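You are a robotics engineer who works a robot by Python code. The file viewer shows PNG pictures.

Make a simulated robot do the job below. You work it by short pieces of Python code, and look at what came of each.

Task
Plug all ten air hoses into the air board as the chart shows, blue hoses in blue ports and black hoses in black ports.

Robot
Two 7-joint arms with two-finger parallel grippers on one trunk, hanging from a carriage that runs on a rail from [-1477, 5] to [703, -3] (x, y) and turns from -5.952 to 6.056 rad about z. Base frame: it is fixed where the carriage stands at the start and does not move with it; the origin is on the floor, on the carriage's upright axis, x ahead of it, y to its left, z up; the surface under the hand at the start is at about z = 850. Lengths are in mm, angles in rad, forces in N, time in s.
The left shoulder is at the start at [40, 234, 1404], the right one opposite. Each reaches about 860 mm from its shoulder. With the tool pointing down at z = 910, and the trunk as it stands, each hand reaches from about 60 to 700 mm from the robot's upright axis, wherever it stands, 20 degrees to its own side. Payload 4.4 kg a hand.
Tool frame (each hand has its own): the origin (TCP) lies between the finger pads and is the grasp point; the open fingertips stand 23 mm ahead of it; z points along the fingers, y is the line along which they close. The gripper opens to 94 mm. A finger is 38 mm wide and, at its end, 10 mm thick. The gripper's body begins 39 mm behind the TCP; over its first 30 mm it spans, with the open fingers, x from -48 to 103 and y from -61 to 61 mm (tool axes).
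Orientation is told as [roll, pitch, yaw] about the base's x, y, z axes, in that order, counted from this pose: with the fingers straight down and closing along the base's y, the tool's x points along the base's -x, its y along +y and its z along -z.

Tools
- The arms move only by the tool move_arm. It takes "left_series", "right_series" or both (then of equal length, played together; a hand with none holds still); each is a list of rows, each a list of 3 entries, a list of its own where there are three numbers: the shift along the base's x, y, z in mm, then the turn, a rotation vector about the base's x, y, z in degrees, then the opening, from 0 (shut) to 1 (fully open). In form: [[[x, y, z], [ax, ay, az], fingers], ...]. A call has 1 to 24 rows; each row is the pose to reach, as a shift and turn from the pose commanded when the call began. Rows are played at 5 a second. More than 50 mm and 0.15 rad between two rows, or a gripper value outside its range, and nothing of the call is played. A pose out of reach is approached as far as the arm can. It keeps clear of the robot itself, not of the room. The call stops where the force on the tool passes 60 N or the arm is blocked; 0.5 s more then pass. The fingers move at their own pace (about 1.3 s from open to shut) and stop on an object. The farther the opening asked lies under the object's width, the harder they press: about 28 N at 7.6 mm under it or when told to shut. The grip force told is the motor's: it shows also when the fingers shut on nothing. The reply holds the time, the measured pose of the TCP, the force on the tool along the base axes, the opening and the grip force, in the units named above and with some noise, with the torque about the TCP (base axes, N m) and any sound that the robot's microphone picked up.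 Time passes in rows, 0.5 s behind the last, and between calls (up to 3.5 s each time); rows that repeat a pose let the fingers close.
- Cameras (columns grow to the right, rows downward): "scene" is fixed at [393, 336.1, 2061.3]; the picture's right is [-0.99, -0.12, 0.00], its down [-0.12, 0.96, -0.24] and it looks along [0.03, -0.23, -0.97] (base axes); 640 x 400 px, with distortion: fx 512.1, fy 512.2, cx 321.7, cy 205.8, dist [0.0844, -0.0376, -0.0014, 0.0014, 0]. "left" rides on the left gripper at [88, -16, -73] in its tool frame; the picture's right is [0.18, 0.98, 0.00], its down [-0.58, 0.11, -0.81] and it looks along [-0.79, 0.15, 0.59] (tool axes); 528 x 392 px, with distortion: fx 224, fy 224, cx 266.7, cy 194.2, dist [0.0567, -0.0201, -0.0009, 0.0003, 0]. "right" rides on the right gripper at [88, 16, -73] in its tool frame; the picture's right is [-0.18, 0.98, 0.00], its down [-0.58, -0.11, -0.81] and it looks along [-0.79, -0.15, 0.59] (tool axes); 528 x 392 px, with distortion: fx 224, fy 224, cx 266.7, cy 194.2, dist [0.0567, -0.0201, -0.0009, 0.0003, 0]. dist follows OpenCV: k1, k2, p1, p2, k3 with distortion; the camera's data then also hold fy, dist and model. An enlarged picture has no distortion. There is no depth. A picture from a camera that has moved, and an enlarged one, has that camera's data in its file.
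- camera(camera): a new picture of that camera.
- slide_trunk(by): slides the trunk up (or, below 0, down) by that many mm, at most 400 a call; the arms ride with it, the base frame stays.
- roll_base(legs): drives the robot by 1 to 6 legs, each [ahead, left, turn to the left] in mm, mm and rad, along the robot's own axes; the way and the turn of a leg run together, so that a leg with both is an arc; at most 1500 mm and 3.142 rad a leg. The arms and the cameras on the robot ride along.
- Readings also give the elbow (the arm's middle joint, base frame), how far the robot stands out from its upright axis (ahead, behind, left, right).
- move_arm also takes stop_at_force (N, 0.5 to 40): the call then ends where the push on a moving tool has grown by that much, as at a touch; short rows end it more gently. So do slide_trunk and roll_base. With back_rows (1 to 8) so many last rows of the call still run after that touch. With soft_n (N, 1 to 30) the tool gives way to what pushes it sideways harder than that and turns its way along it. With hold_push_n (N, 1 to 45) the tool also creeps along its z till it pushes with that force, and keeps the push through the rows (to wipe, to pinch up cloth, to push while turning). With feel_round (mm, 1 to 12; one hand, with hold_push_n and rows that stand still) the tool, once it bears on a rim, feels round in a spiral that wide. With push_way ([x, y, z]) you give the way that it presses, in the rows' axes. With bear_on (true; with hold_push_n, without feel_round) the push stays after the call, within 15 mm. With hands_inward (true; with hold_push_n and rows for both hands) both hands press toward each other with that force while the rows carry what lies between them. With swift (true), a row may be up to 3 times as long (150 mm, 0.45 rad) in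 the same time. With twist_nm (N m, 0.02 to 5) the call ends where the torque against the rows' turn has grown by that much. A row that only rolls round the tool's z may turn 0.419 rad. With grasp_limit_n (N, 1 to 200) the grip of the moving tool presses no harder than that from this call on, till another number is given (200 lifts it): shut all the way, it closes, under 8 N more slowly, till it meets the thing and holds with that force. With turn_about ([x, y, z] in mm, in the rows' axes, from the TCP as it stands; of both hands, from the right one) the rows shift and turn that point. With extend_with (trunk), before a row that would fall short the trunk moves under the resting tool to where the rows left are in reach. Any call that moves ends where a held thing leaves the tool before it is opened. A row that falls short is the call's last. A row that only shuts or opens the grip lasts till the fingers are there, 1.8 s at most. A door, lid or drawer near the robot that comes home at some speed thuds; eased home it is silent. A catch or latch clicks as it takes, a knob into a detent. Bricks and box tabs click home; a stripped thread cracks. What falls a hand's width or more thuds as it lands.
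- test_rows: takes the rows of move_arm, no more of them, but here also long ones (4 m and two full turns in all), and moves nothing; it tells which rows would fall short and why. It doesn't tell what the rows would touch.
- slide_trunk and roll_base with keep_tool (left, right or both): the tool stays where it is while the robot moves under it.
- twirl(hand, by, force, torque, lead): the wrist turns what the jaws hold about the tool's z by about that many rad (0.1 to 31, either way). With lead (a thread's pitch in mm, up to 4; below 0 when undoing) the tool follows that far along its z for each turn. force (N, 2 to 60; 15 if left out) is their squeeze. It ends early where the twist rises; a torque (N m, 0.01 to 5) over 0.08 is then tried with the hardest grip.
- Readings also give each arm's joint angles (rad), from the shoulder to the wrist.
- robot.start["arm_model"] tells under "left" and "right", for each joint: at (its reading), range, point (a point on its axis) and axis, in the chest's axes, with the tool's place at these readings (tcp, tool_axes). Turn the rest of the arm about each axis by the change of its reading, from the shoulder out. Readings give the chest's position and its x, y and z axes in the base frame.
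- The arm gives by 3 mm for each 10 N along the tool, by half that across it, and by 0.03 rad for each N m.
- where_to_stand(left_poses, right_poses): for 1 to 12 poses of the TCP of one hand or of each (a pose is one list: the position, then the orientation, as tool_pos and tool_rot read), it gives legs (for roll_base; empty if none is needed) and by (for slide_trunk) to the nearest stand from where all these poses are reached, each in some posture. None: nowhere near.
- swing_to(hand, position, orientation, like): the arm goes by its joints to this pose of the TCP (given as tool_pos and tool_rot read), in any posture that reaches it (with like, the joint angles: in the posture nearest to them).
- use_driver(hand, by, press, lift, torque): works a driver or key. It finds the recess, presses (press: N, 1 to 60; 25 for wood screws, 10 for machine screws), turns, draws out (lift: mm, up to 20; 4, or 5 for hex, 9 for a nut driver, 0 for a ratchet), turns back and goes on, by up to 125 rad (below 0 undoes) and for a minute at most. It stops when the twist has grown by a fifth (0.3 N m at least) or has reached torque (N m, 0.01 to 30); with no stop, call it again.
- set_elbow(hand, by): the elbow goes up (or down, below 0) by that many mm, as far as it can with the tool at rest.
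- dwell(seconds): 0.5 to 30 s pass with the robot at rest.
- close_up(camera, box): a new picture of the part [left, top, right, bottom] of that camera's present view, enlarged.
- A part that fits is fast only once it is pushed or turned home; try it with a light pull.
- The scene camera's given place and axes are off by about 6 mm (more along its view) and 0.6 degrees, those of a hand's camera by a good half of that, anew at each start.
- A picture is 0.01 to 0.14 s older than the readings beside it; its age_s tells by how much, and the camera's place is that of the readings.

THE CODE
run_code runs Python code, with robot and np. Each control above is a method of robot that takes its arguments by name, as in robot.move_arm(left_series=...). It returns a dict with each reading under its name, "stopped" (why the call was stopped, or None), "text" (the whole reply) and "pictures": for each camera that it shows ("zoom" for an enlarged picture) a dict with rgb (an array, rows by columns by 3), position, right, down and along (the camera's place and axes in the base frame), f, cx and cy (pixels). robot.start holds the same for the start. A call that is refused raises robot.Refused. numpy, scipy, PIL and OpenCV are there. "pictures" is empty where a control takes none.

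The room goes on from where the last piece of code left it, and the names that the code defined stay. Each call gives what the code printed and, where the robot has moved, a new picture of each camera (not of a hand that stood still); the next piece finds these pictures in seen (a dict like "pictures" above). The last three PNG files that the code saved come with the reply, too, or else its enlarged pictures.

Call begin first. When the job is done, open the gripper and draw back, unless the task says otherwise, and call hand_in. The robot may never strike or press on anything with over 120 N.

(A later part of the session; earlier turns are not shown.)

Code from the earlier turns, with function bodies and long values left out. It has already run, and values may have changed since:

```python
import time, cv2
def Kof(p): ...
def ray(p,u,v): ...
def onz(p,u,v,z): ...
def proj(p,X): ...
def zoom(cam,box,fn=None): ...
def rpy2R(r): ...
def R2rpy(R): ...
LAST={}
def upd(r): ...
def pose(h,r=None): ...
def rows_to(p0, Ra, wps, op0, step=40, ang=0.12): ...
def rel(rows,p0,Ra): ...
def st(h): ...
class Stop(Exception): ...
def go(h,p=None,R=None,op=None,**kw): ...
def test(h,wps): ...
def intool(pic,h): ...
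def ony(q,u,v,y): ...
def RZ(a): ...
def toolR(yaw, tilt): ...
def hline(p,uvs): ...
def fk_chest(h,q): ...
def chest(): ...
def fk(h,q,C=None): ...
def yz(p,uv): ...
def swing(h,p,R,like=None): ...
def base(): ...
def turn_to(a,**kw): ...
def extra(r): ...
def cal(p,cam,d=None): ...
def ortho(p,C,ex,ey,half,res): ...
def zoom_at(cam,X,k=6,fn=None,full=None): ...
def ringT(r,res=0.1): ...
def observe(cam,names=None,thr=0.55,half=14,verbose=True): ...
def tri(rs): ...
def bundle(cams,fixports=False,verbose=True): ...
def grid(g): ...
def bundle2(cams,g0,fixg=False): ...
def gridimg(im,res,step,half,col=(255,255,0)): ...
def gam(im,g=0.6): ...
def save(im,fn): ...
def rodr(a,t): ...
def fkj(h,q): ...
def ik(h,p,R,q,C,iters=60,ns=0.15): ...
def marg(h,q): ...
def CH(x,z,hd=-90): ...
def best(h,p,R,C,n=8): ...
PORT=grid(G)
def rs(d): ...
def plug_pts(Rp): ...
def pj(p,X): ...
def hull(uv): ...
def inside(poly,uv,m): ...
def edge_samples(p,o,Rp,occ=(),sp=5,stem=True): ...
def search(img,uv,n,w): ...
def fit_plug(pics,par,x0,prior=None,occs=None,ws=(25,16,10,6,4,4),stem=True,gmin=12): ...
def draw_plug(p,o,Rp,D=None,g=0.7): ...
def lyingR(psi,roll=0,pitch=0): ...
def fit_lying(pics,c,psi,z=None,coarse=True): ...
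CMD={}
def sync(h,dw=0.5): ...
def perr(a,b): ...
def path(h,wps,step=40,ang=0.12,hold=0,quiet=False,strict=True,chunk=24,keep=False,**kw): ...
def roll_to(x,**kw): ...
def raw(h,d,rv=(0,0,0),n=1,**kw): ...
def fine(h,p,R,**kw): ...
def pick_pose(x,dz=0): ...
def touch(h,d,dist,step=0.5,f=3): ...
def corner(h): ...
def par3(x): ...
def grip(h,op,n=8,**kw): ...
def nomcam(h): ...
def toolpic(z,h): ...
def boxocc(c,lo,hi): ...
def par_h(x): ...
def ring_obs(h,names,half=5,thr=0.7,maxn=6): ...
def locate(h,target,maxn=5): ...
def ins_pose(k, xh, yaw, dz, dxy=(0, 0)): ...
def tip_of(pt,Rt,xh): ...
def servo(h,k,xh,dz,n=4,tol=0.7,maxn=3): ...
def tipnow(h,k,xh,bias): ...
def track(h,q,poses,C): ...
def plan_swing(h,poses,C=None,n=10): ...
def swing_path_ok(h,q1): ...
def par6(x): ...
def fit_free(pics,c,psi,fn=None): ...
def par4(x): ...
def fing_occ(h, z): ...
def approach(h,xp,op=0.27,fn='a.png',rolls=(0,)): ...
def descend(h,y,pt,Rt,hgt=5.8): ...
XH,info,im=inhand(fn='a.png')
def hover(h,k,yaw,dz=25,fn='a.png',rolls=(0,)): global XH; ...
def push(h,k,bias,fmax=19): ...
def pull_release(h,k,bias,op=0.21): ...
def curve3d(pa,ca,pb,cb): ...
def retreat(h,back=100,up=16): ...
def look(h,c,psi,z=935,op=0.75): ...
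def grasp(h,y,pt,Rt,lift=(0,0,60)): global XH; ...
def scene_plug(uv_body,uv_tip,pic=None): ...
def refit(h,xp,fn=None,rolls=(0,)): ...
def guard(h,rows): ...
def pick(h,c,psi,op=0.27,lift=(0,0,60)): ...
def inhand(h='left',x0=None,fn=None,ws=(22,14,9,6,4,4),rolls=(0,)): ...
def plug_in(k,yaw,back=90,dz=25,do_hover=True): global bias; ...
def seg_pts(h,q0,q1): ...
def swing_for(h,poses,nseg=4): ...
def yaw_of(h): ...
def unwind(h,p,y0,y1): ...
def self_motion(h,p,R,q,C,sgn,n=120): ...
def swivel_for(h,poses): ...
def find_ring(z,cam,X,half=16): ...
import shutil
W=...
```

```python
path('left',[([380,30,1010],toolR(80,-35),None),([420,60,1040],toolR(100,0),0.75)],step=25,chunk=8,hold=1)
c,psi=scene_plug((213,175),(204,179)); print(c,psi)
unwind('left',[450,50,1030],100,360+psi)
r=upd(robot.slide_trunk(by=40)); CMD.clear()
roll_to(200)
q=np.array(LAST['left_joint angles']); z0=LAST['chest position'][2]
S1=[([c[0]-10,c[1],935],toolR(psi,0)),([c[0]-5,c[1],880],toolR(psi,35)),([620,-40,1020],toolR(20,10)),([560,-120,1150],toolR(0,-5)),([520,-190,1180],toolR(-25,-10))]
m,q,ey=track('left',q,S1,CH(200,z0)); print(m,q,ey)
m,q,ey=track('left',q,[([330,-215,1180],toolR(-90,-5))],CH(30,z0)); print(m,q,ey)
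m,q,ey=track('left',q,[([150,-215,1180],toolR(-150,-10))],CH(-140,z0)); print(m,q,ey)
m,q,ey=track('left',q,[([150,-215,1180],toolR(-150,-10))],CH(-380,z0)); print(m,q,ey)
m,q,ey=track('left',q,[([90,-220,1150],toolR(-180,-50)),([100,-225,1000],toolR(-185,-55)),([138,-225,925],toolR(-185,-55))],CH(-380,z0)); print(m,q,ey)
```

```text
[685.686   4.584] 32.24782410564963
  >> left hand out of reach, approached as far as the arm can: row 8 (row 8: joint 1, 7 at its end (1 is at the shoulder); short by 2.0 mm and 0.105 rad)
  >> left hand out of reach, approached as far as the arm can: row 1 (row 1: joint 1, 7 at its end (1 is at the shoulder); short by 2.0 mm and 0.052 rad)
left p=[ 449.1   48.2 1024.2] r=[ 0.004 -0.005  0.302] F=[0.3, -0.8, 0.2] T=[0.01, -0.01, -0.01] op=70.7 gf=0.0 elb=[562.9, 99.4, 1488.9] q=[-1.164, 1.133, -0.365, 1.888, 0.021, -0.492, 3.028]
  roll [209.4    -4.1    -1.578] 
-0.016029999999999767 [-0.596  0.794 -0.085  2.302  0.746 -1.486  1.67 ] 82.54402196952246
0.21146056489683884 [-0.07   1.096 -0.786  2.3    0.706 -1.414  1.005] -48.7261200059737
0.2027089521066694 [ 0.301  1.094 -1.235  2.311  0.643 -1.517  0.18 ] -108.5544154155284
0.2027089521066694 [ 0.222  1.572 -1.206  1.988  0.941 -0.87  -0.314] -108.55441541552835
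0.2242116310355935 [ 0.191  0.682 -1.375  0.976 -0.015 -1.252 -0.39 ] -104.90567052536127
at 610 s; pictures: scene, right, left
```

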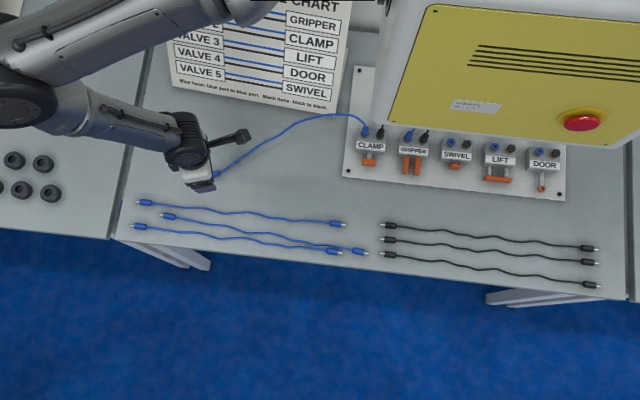

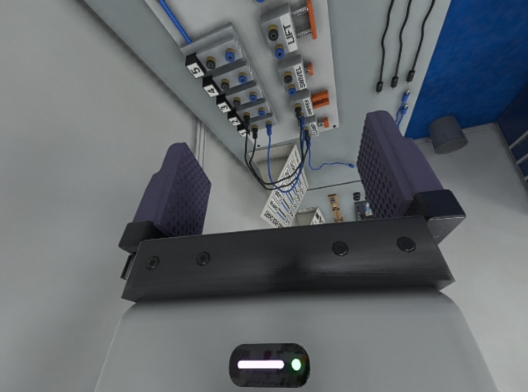

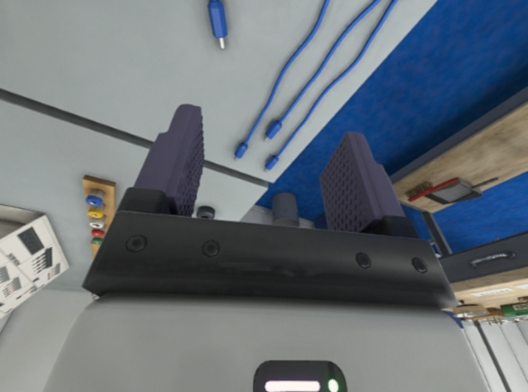

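```python
sync('left'); go('left',[670,0,1000],toolR(-5,0),step=25,hold=2); print(st('left'))
swivel_for('left',S1)
pick('left',c,psi)
```

```text
left p=[670.3  -1.4 999.1] r=[-0.001  0.002 -0.082] F=[0.7, 0.1, 0.8] T=[0.0, 0.06, 0.01] op=70.7 gf=0.0 elb=[768.5, 56.3, 1469.1] q=[-0.714, 1.112, -0.721, 1.669, 0.182, -0.445, 2.562]
  swivel 0.2 -> 0.25 0
  look [684.7   4.3  29.4] {'n': 88, 'tot': 91, 'inl': 0.8461538461538461}
  refit [684.9   4.  856.9  29.3  -1.4] {'n': 72, 'tot': 72, 'inl': 0.875}
  shift [  1.9   2.4 -18.5] [ 0.1  0.1 -0.2]
   [677.8  -0.2 850.9] [-0.4, -1.0, 2.8]
  grip 14.6 28.2
  inhand [ 0.34  6.7   6.01  0.62  0.65 -0.2 ] {'n': 42, 'tot': 42, 'inl': 1.0}
left p=[669.   -3.2 939.4] r=[-0.001 -0.612  0.512] F=[0.6, -0.1, 0.3] T=[0.0, -0.02, -0.01] op=14.6 gf=27.9 elb=[627.8, 125.1, 1346.5] q=[-0.641, 0.545, -0.297, 1.424, -0.08, -1.173, 2.656]
at 626 s; pictures: scene, left, a.png
```

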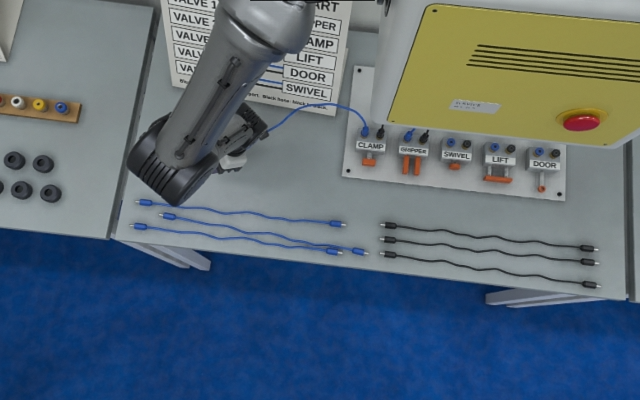

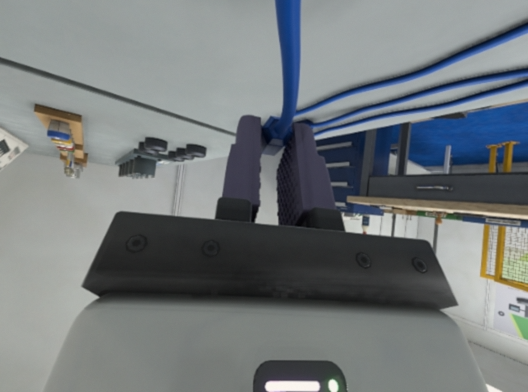

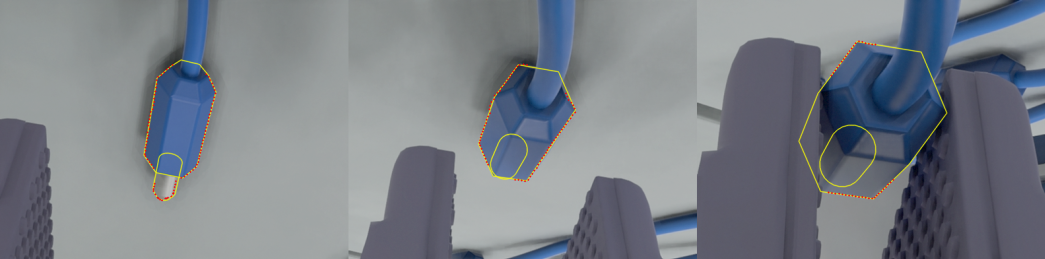

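```python
for p,R in [([610,-40,1020],toolR(20,10)),([540,-120,1130],toolR(0,-5)),([500,-185,1175],toolR(-25,-10))]:
    go('left',p,R,step=20,ang=0.08,chunk=8,hold=1)
print(st('left'))
roll_to(60); go('left',[330,-215,1180],toolR(-85,-5),step=20,ang=0.08,chunk=8,hold=1); print(st('left'))
roll_to(-60); go('left',[200,-220,1180],toolR(-140,-10),step=20,ang=0.08,chunk=8,hold=1); print(st('left'))
zoom_at('right',[250,-180,1050],4,'b.png'); zoom('scene',[340,0,580,190],'c.png');
```

```text
left p=[ 496.6 -185.6 1174.4] r=[-0.001  0.17  -0.433] F=[0.4, 0.1, -0.3] T=[-0.02, 0.02, -0.01] op=14.6 gf=27.4 elb=[750.4, 12.3, 1429.4] q=[-0.431, 1.033, -0.457, 2.33, 0.716, -1.295, 1.99]
  roll [68.2   -1.    -1.581] 
left p=[ 331.1 -215.5 1178.9] r=[-0.001  0.092 -1.49 ] F=[0.4, 0.9, 0.2] T=[-0.02, 0.0, 0.0] op=14.6 gf=27.7 elb=[601.1, -55.3, 1401.5] q=[-0.065, 0.998, -0.792, 2.316, 0.661, -1.503, 1.119]
  roll [-62.2     0.8    -1.581] 
left p=[ 200.9 -220.1 1182.7] r=[ 0.     0.173 -2.44 ] F=[-0.1, -0.2, 0.1] T=[-0.01, 0.05, 0.02] op=14.6 gf=27.9 elb=[467.1, -96.9, 1402.1] q=[0.164, 0.998, -1.045, 2.309, 0.644, -1.625, 0.302]
at 644 s; pictures: scene, right, left, b.png, c.png
```

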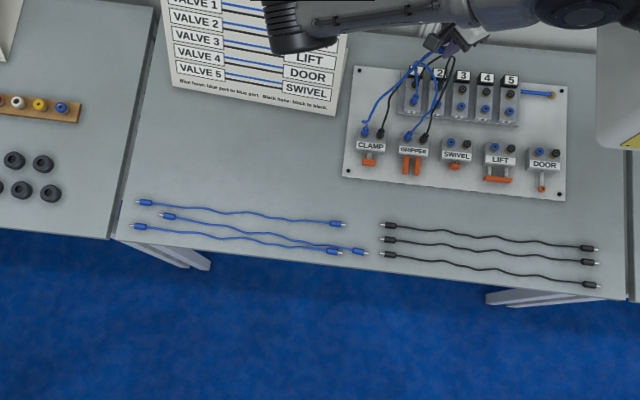

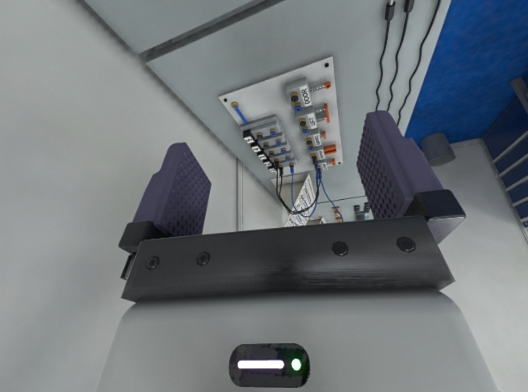

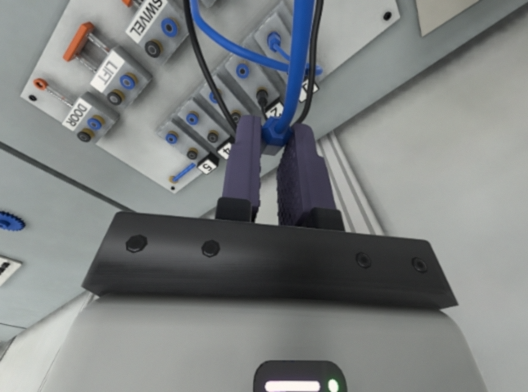

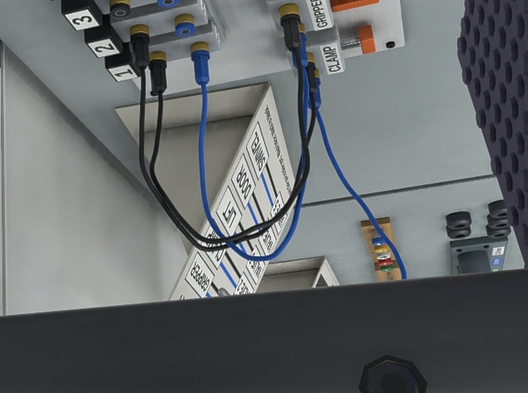

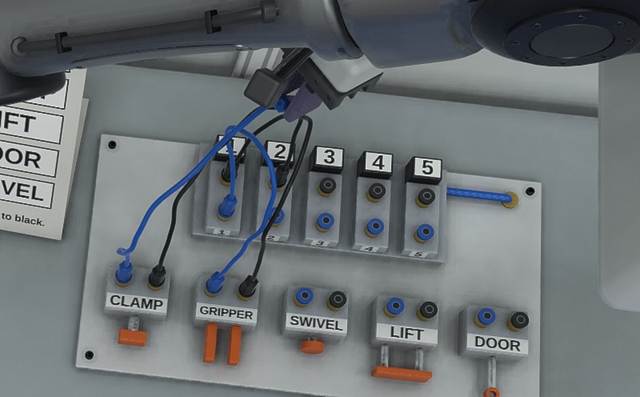

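```python
roll_to(-200,keep_tool='left'); sync('left'); print(st('left'))
go('left',[150,-220,1170],toolR(-170,-15),step=20,ang=0.08,chunk=8,hold=1); print(st('left'))
roll_to(-380,keep_tool='left'); sync('left'); print(st('left'))
go('left',[105,-220,1130],toolR(-182,-45),step=15,ang=0.08,chunk=8,hold=1,stop_at_force=4); print(st('left'))
p,R=ins_pose('2b',XH,176,60); go('left',p+[-35,0,20],R,step=15,hold=1,stop_at_force=4); print(st('left'))
zoom('scene',[340,0,580,190],'c.png');
```

```text
roll [-205.2      0.1     -1.585] 
left p=[ 199.9 -222.  1181.3] r=[ 0.002  0.172 -2.444] F=[0.8, 0.0, -0.6] T=[0.02, 0.02, -0.01] op=14.6 gf=27.8 elb=[393.5, -69.5, 1522.2] q=[0.072, 1.367, -0.976, 2.204, 0.794, -1.22, 0.106]
left p=[ 150.4 -220.7 1169.9] r=[ 0.     0.262 -2.968] F=[-0.3, 0.2, -0.1] T=[0.01, 0.0, -0.01] op=14.6 gf=28.3 elb=[371.3, -86.3, 1464.9] q=[0.141, 1.196, -1.087, 2.264, 0.562, -1.471, -0.25]
  roll [-374.5      3.4     -1.584] 
left p=[ 151.7 -221.6 1171.8] r=[ 0.     0.26  -2.966] F=[0.3, -0.7, -1.2] T=[-0.02, 0.02, 0.0] op=14.6 gf=28.3 elb=[232.1, -63.0, 1583.1] q=[0.066, 1.536, -1.072, 2.009, 0.752, -0.944, -0.501]
left p=[ 105.6 -217.7 1129.4] r=[0.007 0.79  3.117] F=[-0.5, -0.9, 0.0] T=[0.01, -0.02, 0.02] op=14.6 gf=28.1 elb=[196.0, -74.3, 1457.4] q=[0.089, 1.187, -1.162, 1.988, 0.197, -1.639, -0.442]
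left p=[ 102.1 -223.  1011.2] r=[-0.017  0.95   3.057] F=[-1.0, -0.7, 0.4] T=[-0.03, 0.03, -0.05] op=14.6 gf=28.0 elb=[125.4, -82.1, 1360.8] q=[0.11, 0.873, -1.243, 1.494, -0.003, -1.576, -0.457]
at 663 s; pictures: scene, right, left, c.png
```

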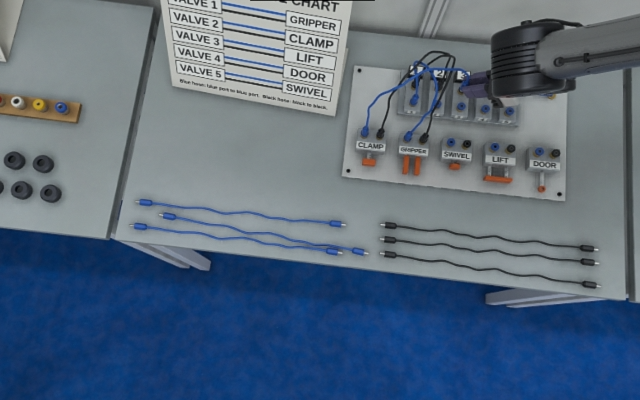

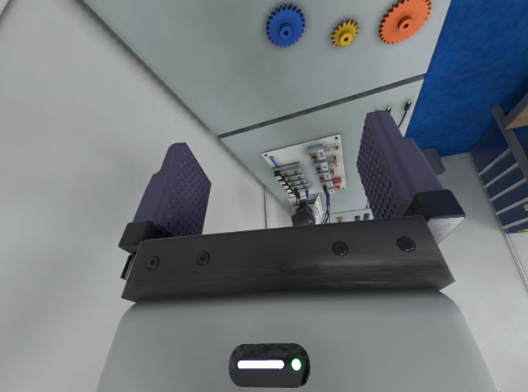

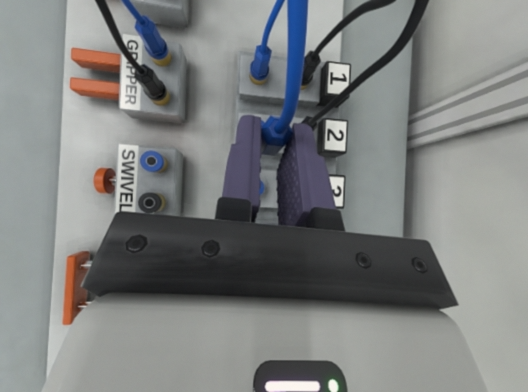

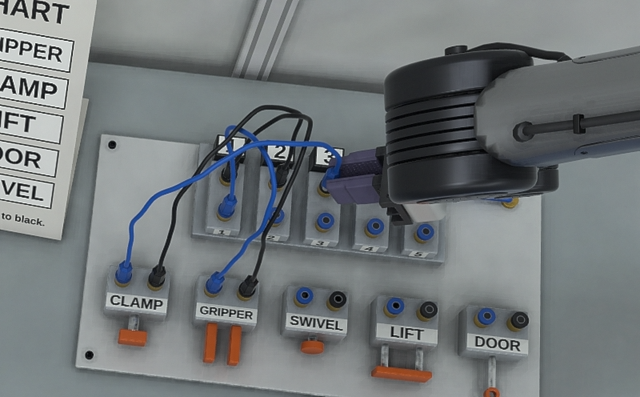

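```python
p,R=ins_pose('2b',XH,178,30); go('left',p+[-15,0,5],R,step=12,hold=1,stop_at_force=4)
hover('left','2b',178); print(st('left'))
off,bias=servo('left','2b',XH,4); print(st('left'))
zoom('scene',[340,0,580,190],'c.png');
```

```text
inhand [ 0.28  6.79  5.87 -0.54  0.7  -0.87] {'n': 42, 'tot': 42, 'inl': 0.9285714285714286}
left p=[ 137.4 -223.5  956.8] r=[-0.022  0.972  3.09 ] F=[0.1, -0.3, -0.2] T=[0.01, 0.03, 0.0] op=14.6 gf=28.2 elb=[94.0, -92.8, 1334.9] q=[0.124, 0.759, -1.236, 1.166, -0.012, -1.386, -0.449]
  locate ['Sb'] d [0.4 0.2 0.1] [ 0.01 -0.01 -0.01] res 0.0
  tip off [-0.01  0.33 24.26] lean [0.1 0. ]
  locate ['Sb'] d [ 0.4 -0.7 -0.4] [-0.02 -0.01 -0.  ] res 0.0
  tip off [0.4  1.58 5.37] lean [0. 0.]
  locate ['Sb'] d [ 0.1 -0.7 -0.4] [-0.02 -0.   -0.  ] res 0.0
  tip off [0.34 0.51 3.95] lean [0.  0.1]
left p=[ 139.2 -223.9  935. ] r=[-0.023  0.969  3.089] F=[0.2, -0.1, 0.2] T=[0.02, -0.01, 0.01] op=14.6 gf=27.4 elb=[76.2, -94.7, 1322.8] q=[0.133, 0.7, -1.239, 1.047, -0.028, -1.325, -0.443]
at 669 s; pictures: scene, left, a.png, c.png
```

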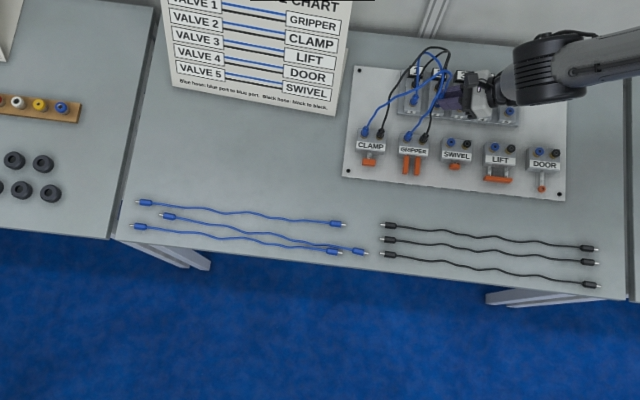

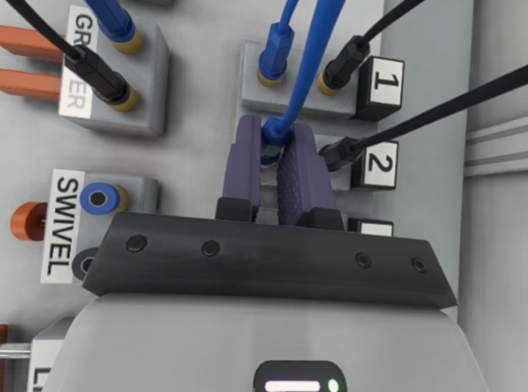

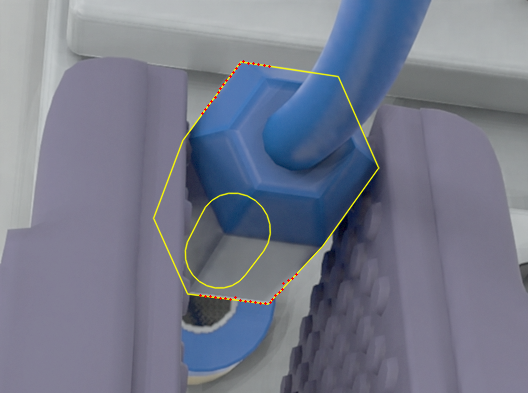

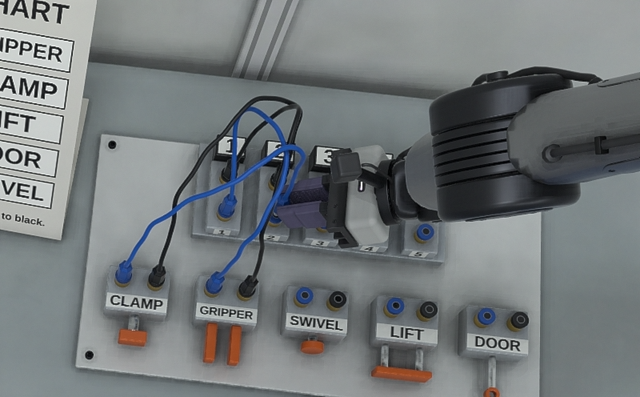

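```python
def finish(k,back=110):
    if not push('left',k,bias): raise Stop('no snap')
    pull_release('left',k,bias)
    if back: retreat('left',back)
finish('2b'); print(st('left'))
path('left',[([-10,-200,1010],toolR(178,-50),None),([-10,-80,1060],toolR(180,-25),0.75),([20,50,1050],toolR(180,0),0.75)],step=25,chunk=8,hold=1); print(st('left'))
roll_to(-20)
zoom('scene',[340,0,580,190],'c.png'); zoom_at('right',[200,-200,1000],4,'b.png');
```

```text
push -0.4:2 -0.9:4 -2.6:4 -4.4:4 -4.8:6 -6.0:10 -6.5:13 -8.0:10 <heard: snap> -9.5:11 -10.0:18 -10.0:20 | end [ -1.2  -0.7 -10. ] [-2.8  1.2 20.3]
  pull [ -1.2  -0.7 -10. ] -> [-1.4 -0.8 -9.9] [2.0, -1.1, -3.8]
left p=[  26.6 -220.7  937.2] r=[-0.021  0.97   3.088] F=[0.3, 0.2, -0.4] T=[-0.02, 0.01, -0.03] op=19.7 gf=0.0 elb=[37.7, -99.6, 1297.3] q=[0.134, 0.574, -1.267, 1.157, -0.056, -1.557, -0.412]
left p=[  18.1   51.9 1049.6] r=[ 0.003  0.001 -3.14 ] F=[0.8, -0.5, 0.5] T=[0.0, -0.01, 0.01] op=70.7 gf=0.0 elb=[200.2, 15.4, 1480.0] q=[-0.464, 1.225, -1.281, 1.93, -0.304, -0.696, 0.152]
  roll [-22.6     2.     -1.579]
at 698 s; pictures: scene, right, left, c.png, b.png
```

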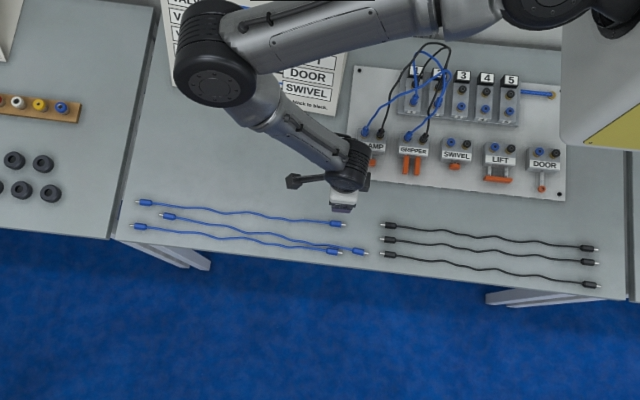

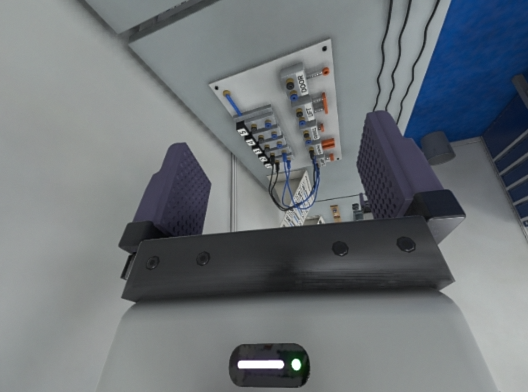

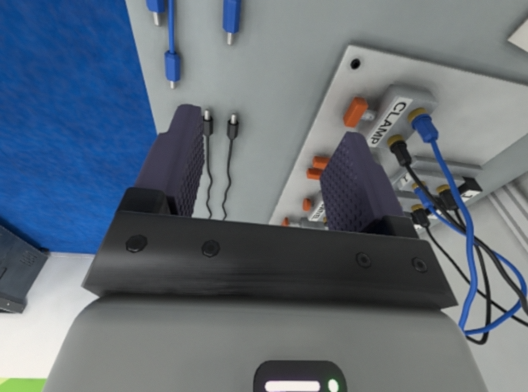

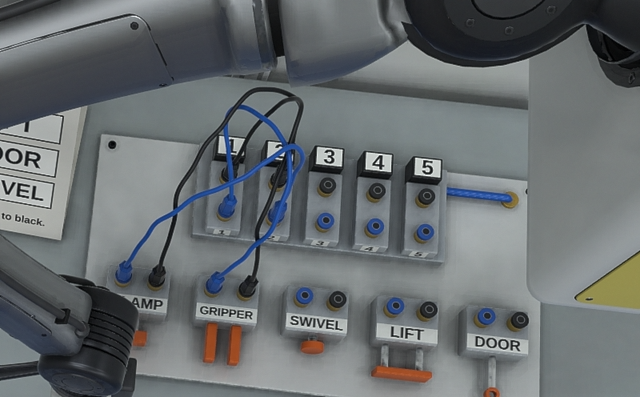

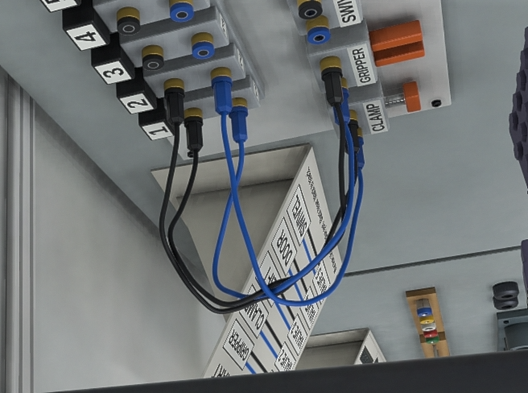

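```python
zoom_at('right',PORT['2b']+[10,-20,10],8,'b.png')
roll_to(20)
pick('left',[374.2,90.9],179)
z0=LAST['chest position'][2]
m,q,ey=track('left',np.array(LAST['left_joint angles']),[([380,45,980],toolR(180,20))],chest()); print(m,q)
m,q,ey=track('left',q,[([-40,35,990],toolR(170,0)),([-10,0,1000],toolR(130,-35)),([10,-80,990],toolR(100,-55)),([13,-108,925],toolR(100,-55))],CH(-400,z0)); print(m,q,ey)
```

```text
roll [21.3    0.1   -1.579] 
  look [373.5  91.7 180.3] {'n': 83, 'tot': 90, 'inl': 0.8111111111111111}
  refit [373.6  90.4 854.8 180.2   0.2] {'n': 73, 'tot': 73, 'inl': 0.8904109589041096}
  shift [  0.   -2.8 -17.4] [ 0.1  0.2 -0.2]
   [384.6  90.2 851.5] [-0.1, 0.7, 0.1]
  grip 14.6 27.8
  inhand [0.35 6.45 5.84 0.37 1.39 0.24] {'n': 42, 'tot': 42, 'inl': 0.9761904761904762}
left p=[391.8  89.5 939.3] r=[ 0.001 -0.611  3.139] F=[-0.2, -0.6, -0.9] T=[0.0, 0.02, 0.04] op=14.6 gf=28.2 elb=[522.5, 94.2, 1397.5] q=[-0.614, 0.86, -0.866, 1.208, -0.545, 0.417, 0.122]
0.5379200000000001 [-0.344  1.085 -1.333  1.619 -0.504 -0.181  0.351]
0.7125988767841898 [-0.15   0.769 -1.48   1.122 -1.285 -1.114 -0.374] -15.937972429157632
at 712 s; pictures: scene, right, left, b.png, a.png
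```

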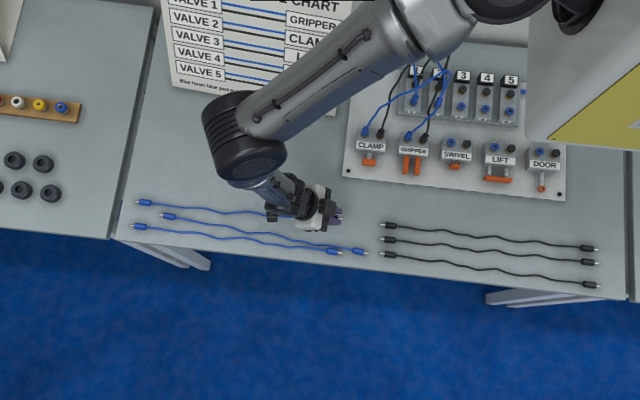

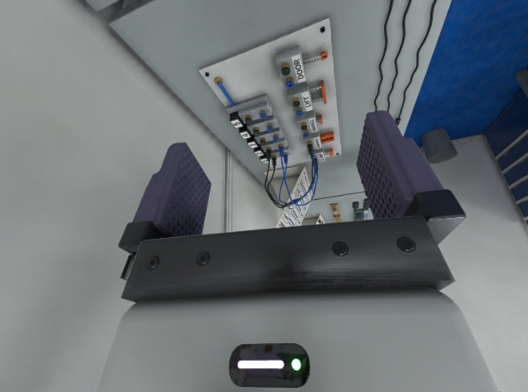

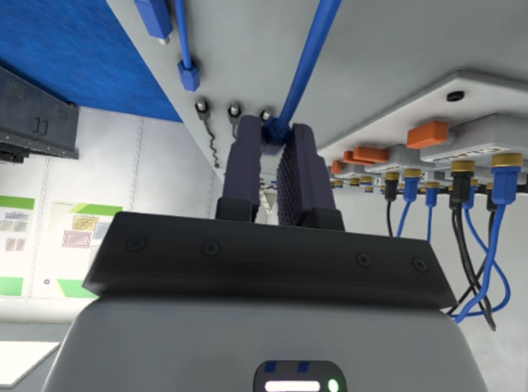

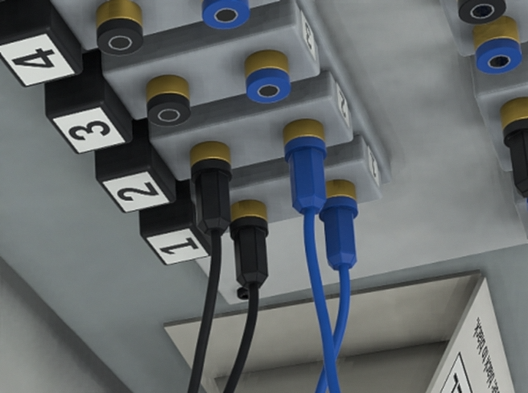

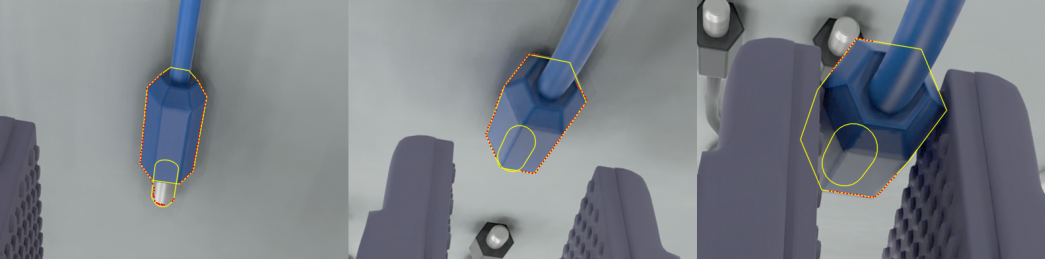

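```python
go('left',[370,35,970],toolR(180,20),step=15,hold=1)
roll_to(-200); roll_to(-385); sync('left'); print(st('left'))
zoom('scene',[300,100,620,300],'c.png');
```

```text
roll [-198.5      1.      -1.572] 
  roll [-385.6      2.6     -1.574] 
left p=[-33.9  37.4 969.8] r=[ 0.001 -0.355 -3.14 ] F=[0.0, 0.0, -0.6] T=[0.0, -0.01, -0.04] op=14.6 gf=28.2 elb=[158.5, 15.0, 1417.7] q=[-0.284, 1.052, -1.384, 1.587, -0.48, -0.182, 0.347]
at 718 s; pictures: scene, right, left, c.png
```

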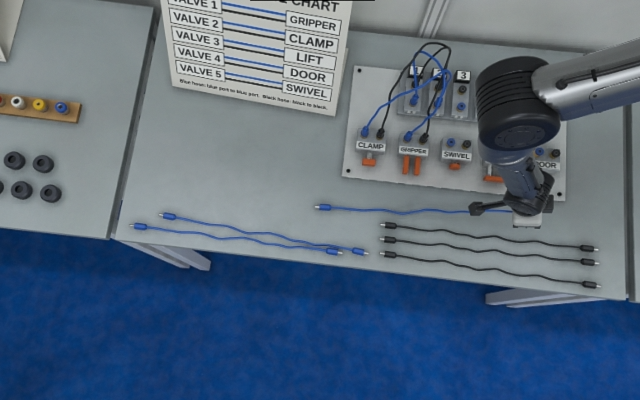

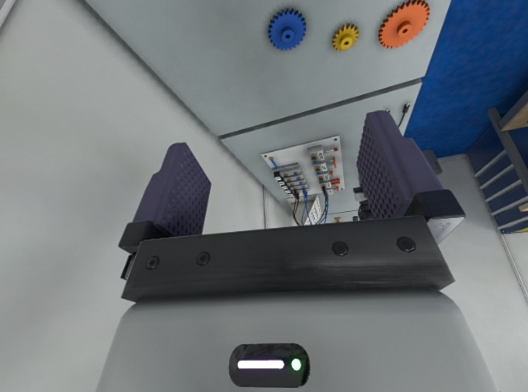

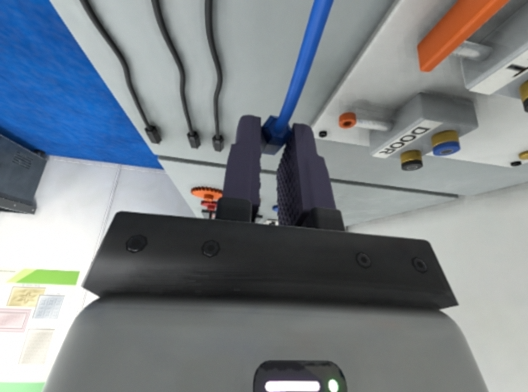

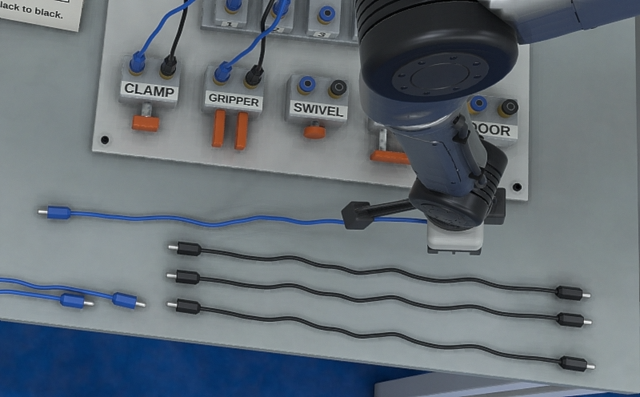

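```python
go('left',[-95,45,970],toolR(180,20),step=15,hold=1)
W=[([-50,20,1000],toolR(160,-5),None),([-10,-20,1005],toolR(130,-35),None),(ins_pose('Lb',XH,110,55)[0]+[-8,22,0],toolR(110,-55),None)]
for w in W: path('left',[w],step=20,ang=0.08,chunk=8,hold=1)
print(st('left'))
plug_in('Lb',110); print(st('left'))
```

```text
left p=[  3.6 -84.6 985.2] r=[0.005 0.961 1.924] F=[-0.1, 0.8, -0.3] T=[-0.04, 0.03, -0.02] op=14.6 gf=27.8 elb=[112.6, -41.1, 1356.8] q=[0.031, 0.859, -1.845, 1.477, -0.93, -1.459, -0.452]
  inhand [ 0.31  6.27  6.32 -1.07  0.45 -0.43] {'n': 36, 'tot': 44, 'inl': 0.7954545454545454}
  locate ['Sk', '4b', '5b'] d [ 0.2 -1.3 -0.2] [-0.05 -0.08 -0.03] res 0.03
  tip off [ 1.26  0.24 23.38] lean [0.2 0.1]
  locate ['Sk', '5b', 'Sb'] d [-1.3 -0.   0. ] [ 0.03 -0.07 -0.  ] res 0.04
  tip off [-0.53  0.03  4.43] lean [0.2 0.1]
  push -0.6:-0 -1.6:1 -2.8:3 -4.1:3 -5.4:4 -5.4:8 -7.3:10 -8.0:12 -10.1:9 <heard: snap> -12.8:11 -12.9:16 -13.0:22 | end [  0.3   0.9 -13. ] [ 0.   0.4 22.3]
  pull [  0.3   0.9 -13. ] -> [  0.2   1.  -12.9] [2.7, 0.8, -4.3]
left p=[-20.9 -24.2 937.4] r=[-0.019  0.981  1.909] F=[0.4, -0.6, 0.0] T=[0.0, -0.05, 0.02] op=19.4 gf=0.0 elb=[56.3, 3.1, 1314.1] q=[-0.113, 0.667, -1.801, 1.178, -0.974, -1.491, -0.351]
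at 753 s; pictures: scene, left, a.png
```

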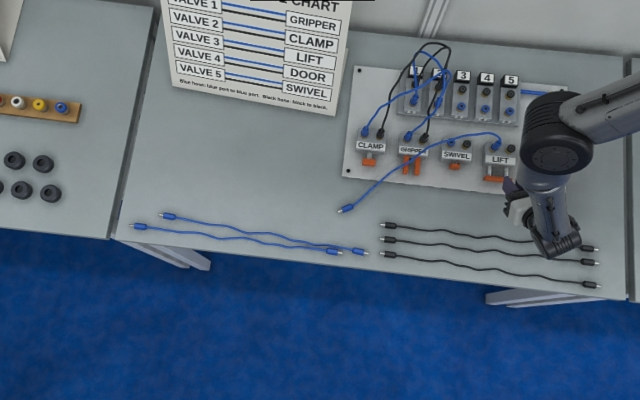

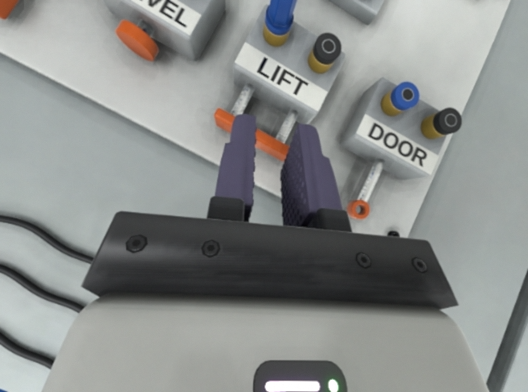

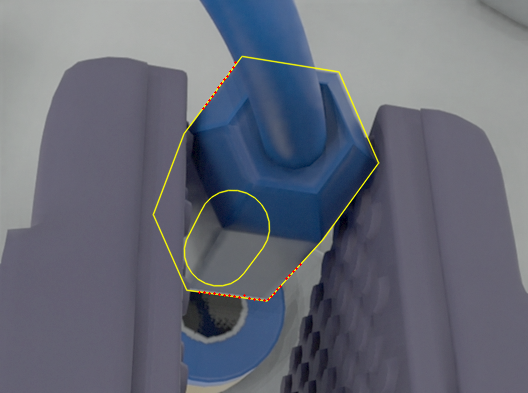

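```python
path('left',[([-20,30,1020],toolR(120,-35),None),([20,60,1060],toolR(140,0),0.75)],step=25,chunk=8,hold=1)
c,psi=scene_plug((347,208),(338,213)); print(c,psi)
roll_to(-100); sync('left')
unwind('left',[350,60,1030],140,300)
W=[([c[0]-8,c[1],1000],toolR(psi,0)),([c[0]-8,c[1],935],toolR(psi,0)),([c[0]-5,c[1],880],toolR(psi,35)),([300,50,1020],toolR(30,10)),([220,30,1100],toolR(20,-5))]
swivel_for('left',W)
go('left',*W[0],step=25,chunk=8); print(st('left'))
xp,info,im0=look('left',c,psi); save(im0,'a.png')
```

```text
[350.876  49.145] 36.1076663888467
  roll [-101.1     -2.2     -1.572] 
left p=[ 349.1   60.9 1030.8] r=[ 0.001 -0.001 -1.043] F=[0.2, -0.4, 0.4] T=[-0.04, 0.0, 0.01] op=70.7 gf=0.1 elb=[480.5, 30.7, 1491.0] q=[-0.604, 1.237, -1.105, 1.784, -0.326, -0.513, 2.239]
  swivel -1 -> -0.95 0
left p=[ 342.4   48.7 1001.2] r=[0.001 0.    0.631] F=[-0.6, 0.2, -0.5] T=[0.0, 0.0, 0.01] op=70.7 gf=0.1 elb=[401.7, 169.0, 1461.2] q=[-1.035, 0.806, -0.23, 1.696, 0.34, -0.515, 2.726]
  look [352.   49.6  29. ] {'n': 90, 'tot': 91, 'inl': 0.8571428571428571}
at 771 s; pictures: scene, right, left, a.png
```

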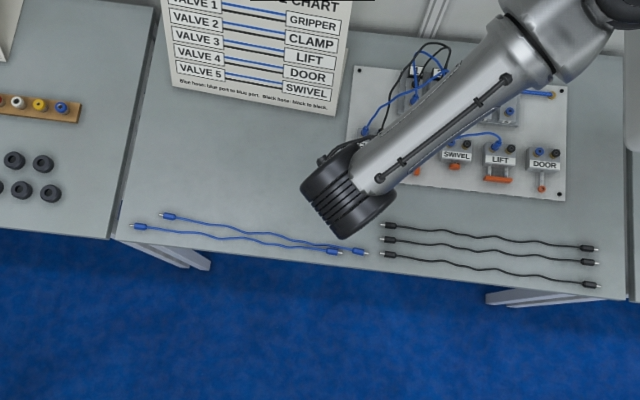

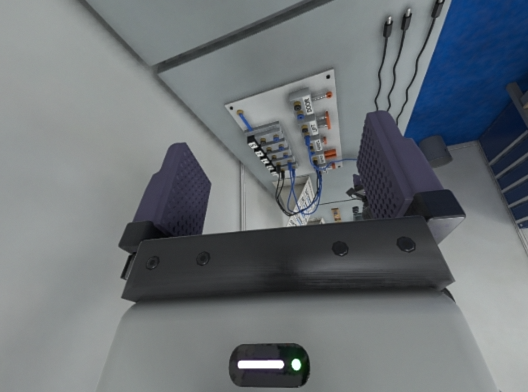

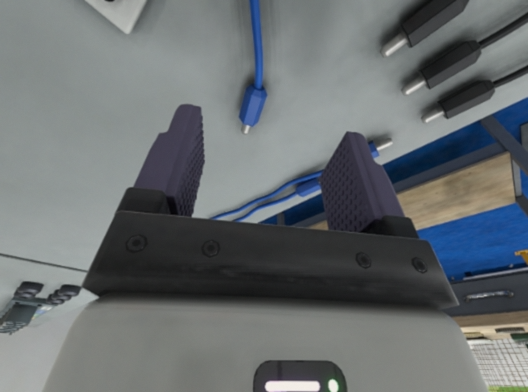

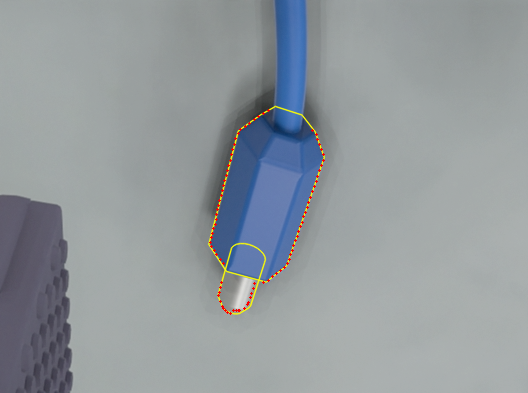

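```python
y,info,pt,Rt,im1=approach('left',xp,fn='a.png'); assert info['inl']>0.6
im2=grasp('left',y,pt,Rt); save(np.hstack([im1,im2]),'a.png'); print(st('left'))
z0=LAST['chest position'][2]; q=np.array(LAST['left_joint angles'])
m,q,ey=track('left',q,[([340,30,1040],toolR(20,5))],chest()); print(m,q,ey)
m,q,ey=track('left',q,[([170,0,1120],toolR(10,-5)),([110,-80,1170],toolR(-10,-10)),([80,-170,1160],toolR(-60,-10))],CH(-330,z0)); print(m,q,ey)
m,q,ey=track('left',q,[([70,-210,1150],toolR(-115,-25)),([55,-232,1110],toolR(-165,-50)),([55,-232,1000],toolR(-168,-55)),([80,-230,925],toolR(-168,-55))],CH(-420,z0)); print(m,q,ey)
```

```text
refit [353.9  51.1 856.3  28.8  -1.7] {'n': 71, 'tot': 73, 'inl': 0.8767123287671232}
  shift [  1.    1.3 -19.3] [-0.1  0.  -0.4]
  >> stopped in row 6 (left hand): the force on the tool changed by as much as was asked; the commanded pose now lies on the row's line, as far along as the tool got
   [343.2  45.6 850.9] [0.6, 0.2, -0.4]
  grip 14.5 28.1
  inhand [0.35 6.81 6.65 0.01 1.28 0.09] {'n': 39, 'tot': 40, 'inl': 0.9}
left p=[332.3  41.3 938.2] r=[ 0.003 -0.615  0.498] F=[-0.6, -0.4, -0.1] T=[-0.02, 0.02, 0.03] op=14.5 gf=28.2 elb=[294.7, 162.7, 1349.5] q=[-0.731, 0.463, -0.258, 1.459, -0.197, -1.155, 2.667]
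0.030586872801137588 [-1.121  0.573  0.083  1.87   0.362 -0.794  2.138] 161.87836902799384
-1 [-1.152  0.621  0.244  1.936  0.639 -0.798  1.867] 228.54743266828254
0.0 [ 0.256  0.622 -1.356  0.908  0.235 -1.35  -0.354] -128.0856209665699
at 784 s; pictures: scene, left, a.png
```

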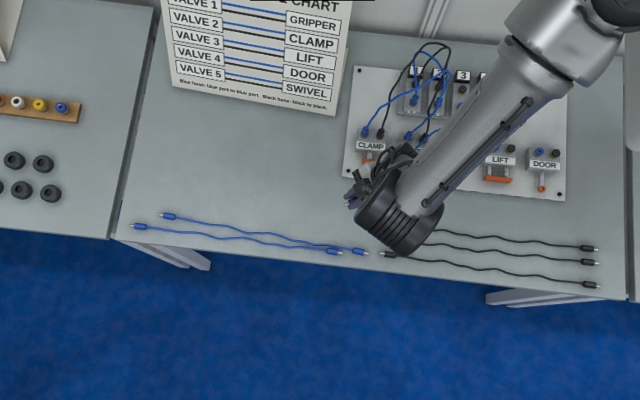

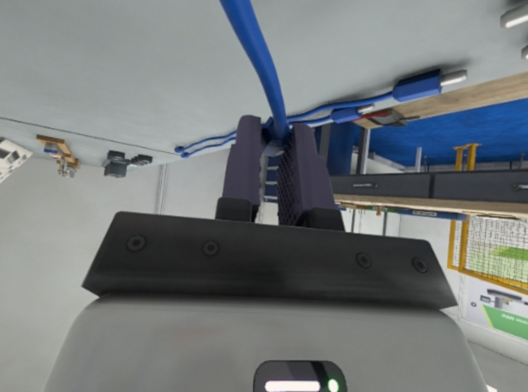

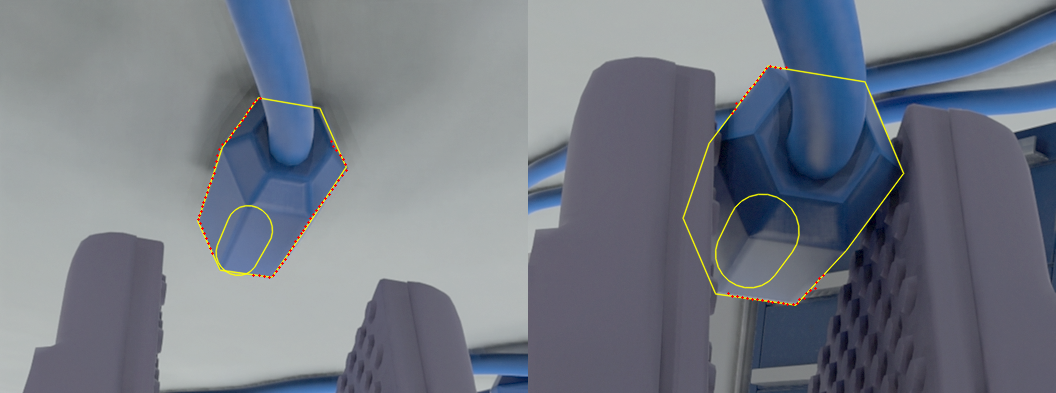

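```python
q0=np.array(LAST['left_joint angles'])
for x1 in(-160,-220,-260):
    m1,q,ey=track('left',q0,[([332,41,938],toolR(29,35))],CH(x1,z0))
    m2,q,ey=track('left',q,[([300,20,1030],toolR(15,10))],CH(x1,z0))
    x2=x1-150
    m3,q,ey=track('left',q,[([150,10,1080],toolR(0,5)),([110,-70,1150],toolR(-25,0)),([80,-170,1160],toolR(-65,-10))],CH(x2,z0)); qq=q
    m4,q,ey=track('left',q,[([70,-210,1150],toolR(-115,-25)),([55,-232,1110],toolR(-165,-50)),([55,-232,1000],toolR(-168,-55)),([80,-230,925],toolR(-168,-55))],CH(x2,z0))
    print(x1,m1,m2,m3,qq,m4,q,ey)
```

```text
-160 0.3349700000000002 0.08762263649582391 -1 [-1.152  0.577  0.218  1.979  0.45  -0.852  1.715] 0.0 [ 0.435  0.501 -1.77   1.011  0.508 -1.496 -0.11 ] -194.79528520595719
-220 0.3349700000000002 0.09757996302862115 0.00621905133515277 [-0.74   0.75   0.261  2.083  0.837 -1.524  0.598] 0.13353264362342654 [ 0.32   0.583 -1.513  0.973  0.327 -1.436 -0.255] -145.41744878332005
-260 0.3349700000000002 0.09936676370179254 0.010186360019709184 [-0.741  0.739  0.354  1.999  0.875 -1.531  0.474] 0.19696058946282013 [ 0.255  0.614 -1.355  0.924  0.232 -1.372 -0.347] -128.00268125787312
at 784 s; pictures: none, as the robot has not moved
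```

```python
roll_to(-220,keep_tool='left'); sync('left')
go('left',[300,20,1020],toolR(15,15),step=20,ang=0.08,chunk=8,hold=1); print(st('left'))
roll_to(-400); sync('left'); print(st('left'))
W=[([105,-30,1070],toolR(-10,8),None),([90,-100,1140],toolR(-40,0),None),([75,-175,1150],toolR(-70,-10),None)]
print(test('left',W))
zoom('scene',[340,30,620,230],'c.png');
```

```text
roll [-220.8     -0.1     -1.568] 
left p=[ 299.9   19.3 1018.7] r=[ 0.002 -0.263  0.263] F=[0.0, 0.1, -0.1] T=[-0.05, -0.01, 0.0] op=14.5 gf=28.5 elb=[292.8, 155.7, 1463.2] q=[-1.019, 0.852, -0.129, 1.702, 0.232, -0.75, 2.429]
  roll [-400.6      0.1     -1.574] 
left p=[ 111.7   20.4 1020. ] r=[ 0.002 -0.265  0.263] F=[0.3, 0.0, 1.3] T=[0.01, 0.05, -0.01] op=14.5 gf=27.8 elb=[106.9, 160.7, 1462.7] q=[-1.019, 0.852, -0.127, 1.703, 0.232, -0.75, 2.429]
every row is in reach
at 791 s; pictures: scene, right, left, c.png
```

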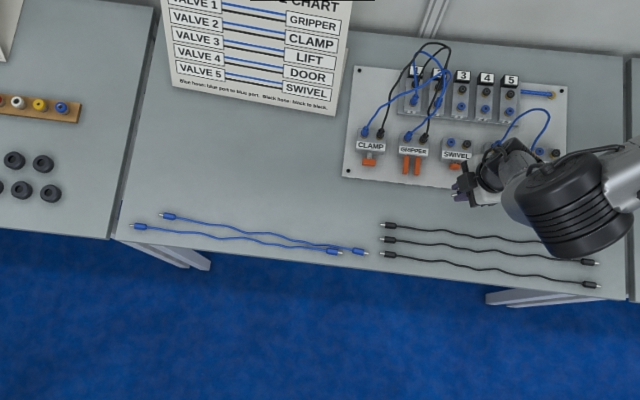

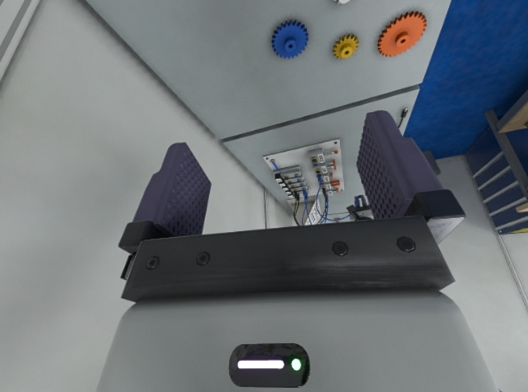

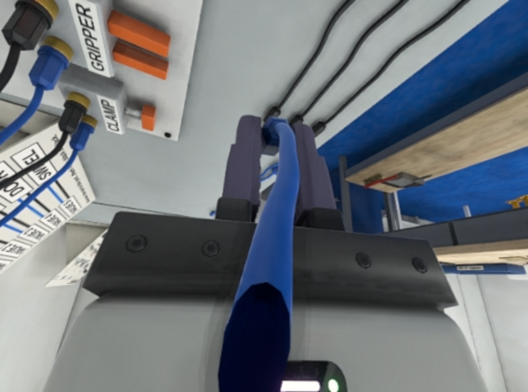

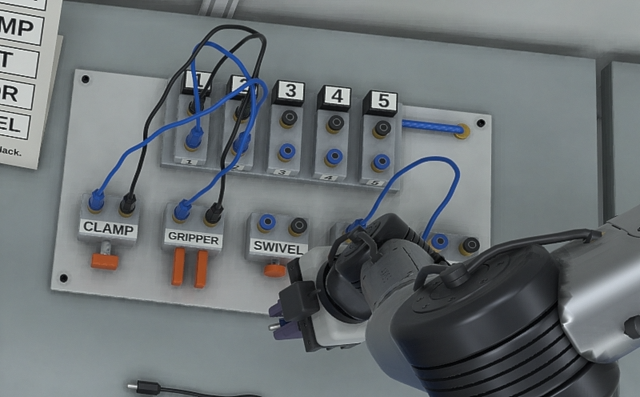

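```python
go('left',[125,-15,1120],toolR(5,5),step=15,ang=0.08,chunk=8,hold=1,stop_at_force=4); print(st('left'))
zoom('scene',[380,30,620,230],'c.png');
```

```text
left p=[ 124.8  -14.7 1120.1] r=[ 0.    -0.085  0.088] F=[0.2, -0.8, -1.3] T=[-0.02, -0.02, -0.03] op=14.5 gf=27.8 elb=[-114.0, 214.4, 1348.1] q=[-0.798, 0.099, 0.846, 1.96, 0.557, -1.395, 0.951]
at 798 s; pictures: scene, left, c.png
```

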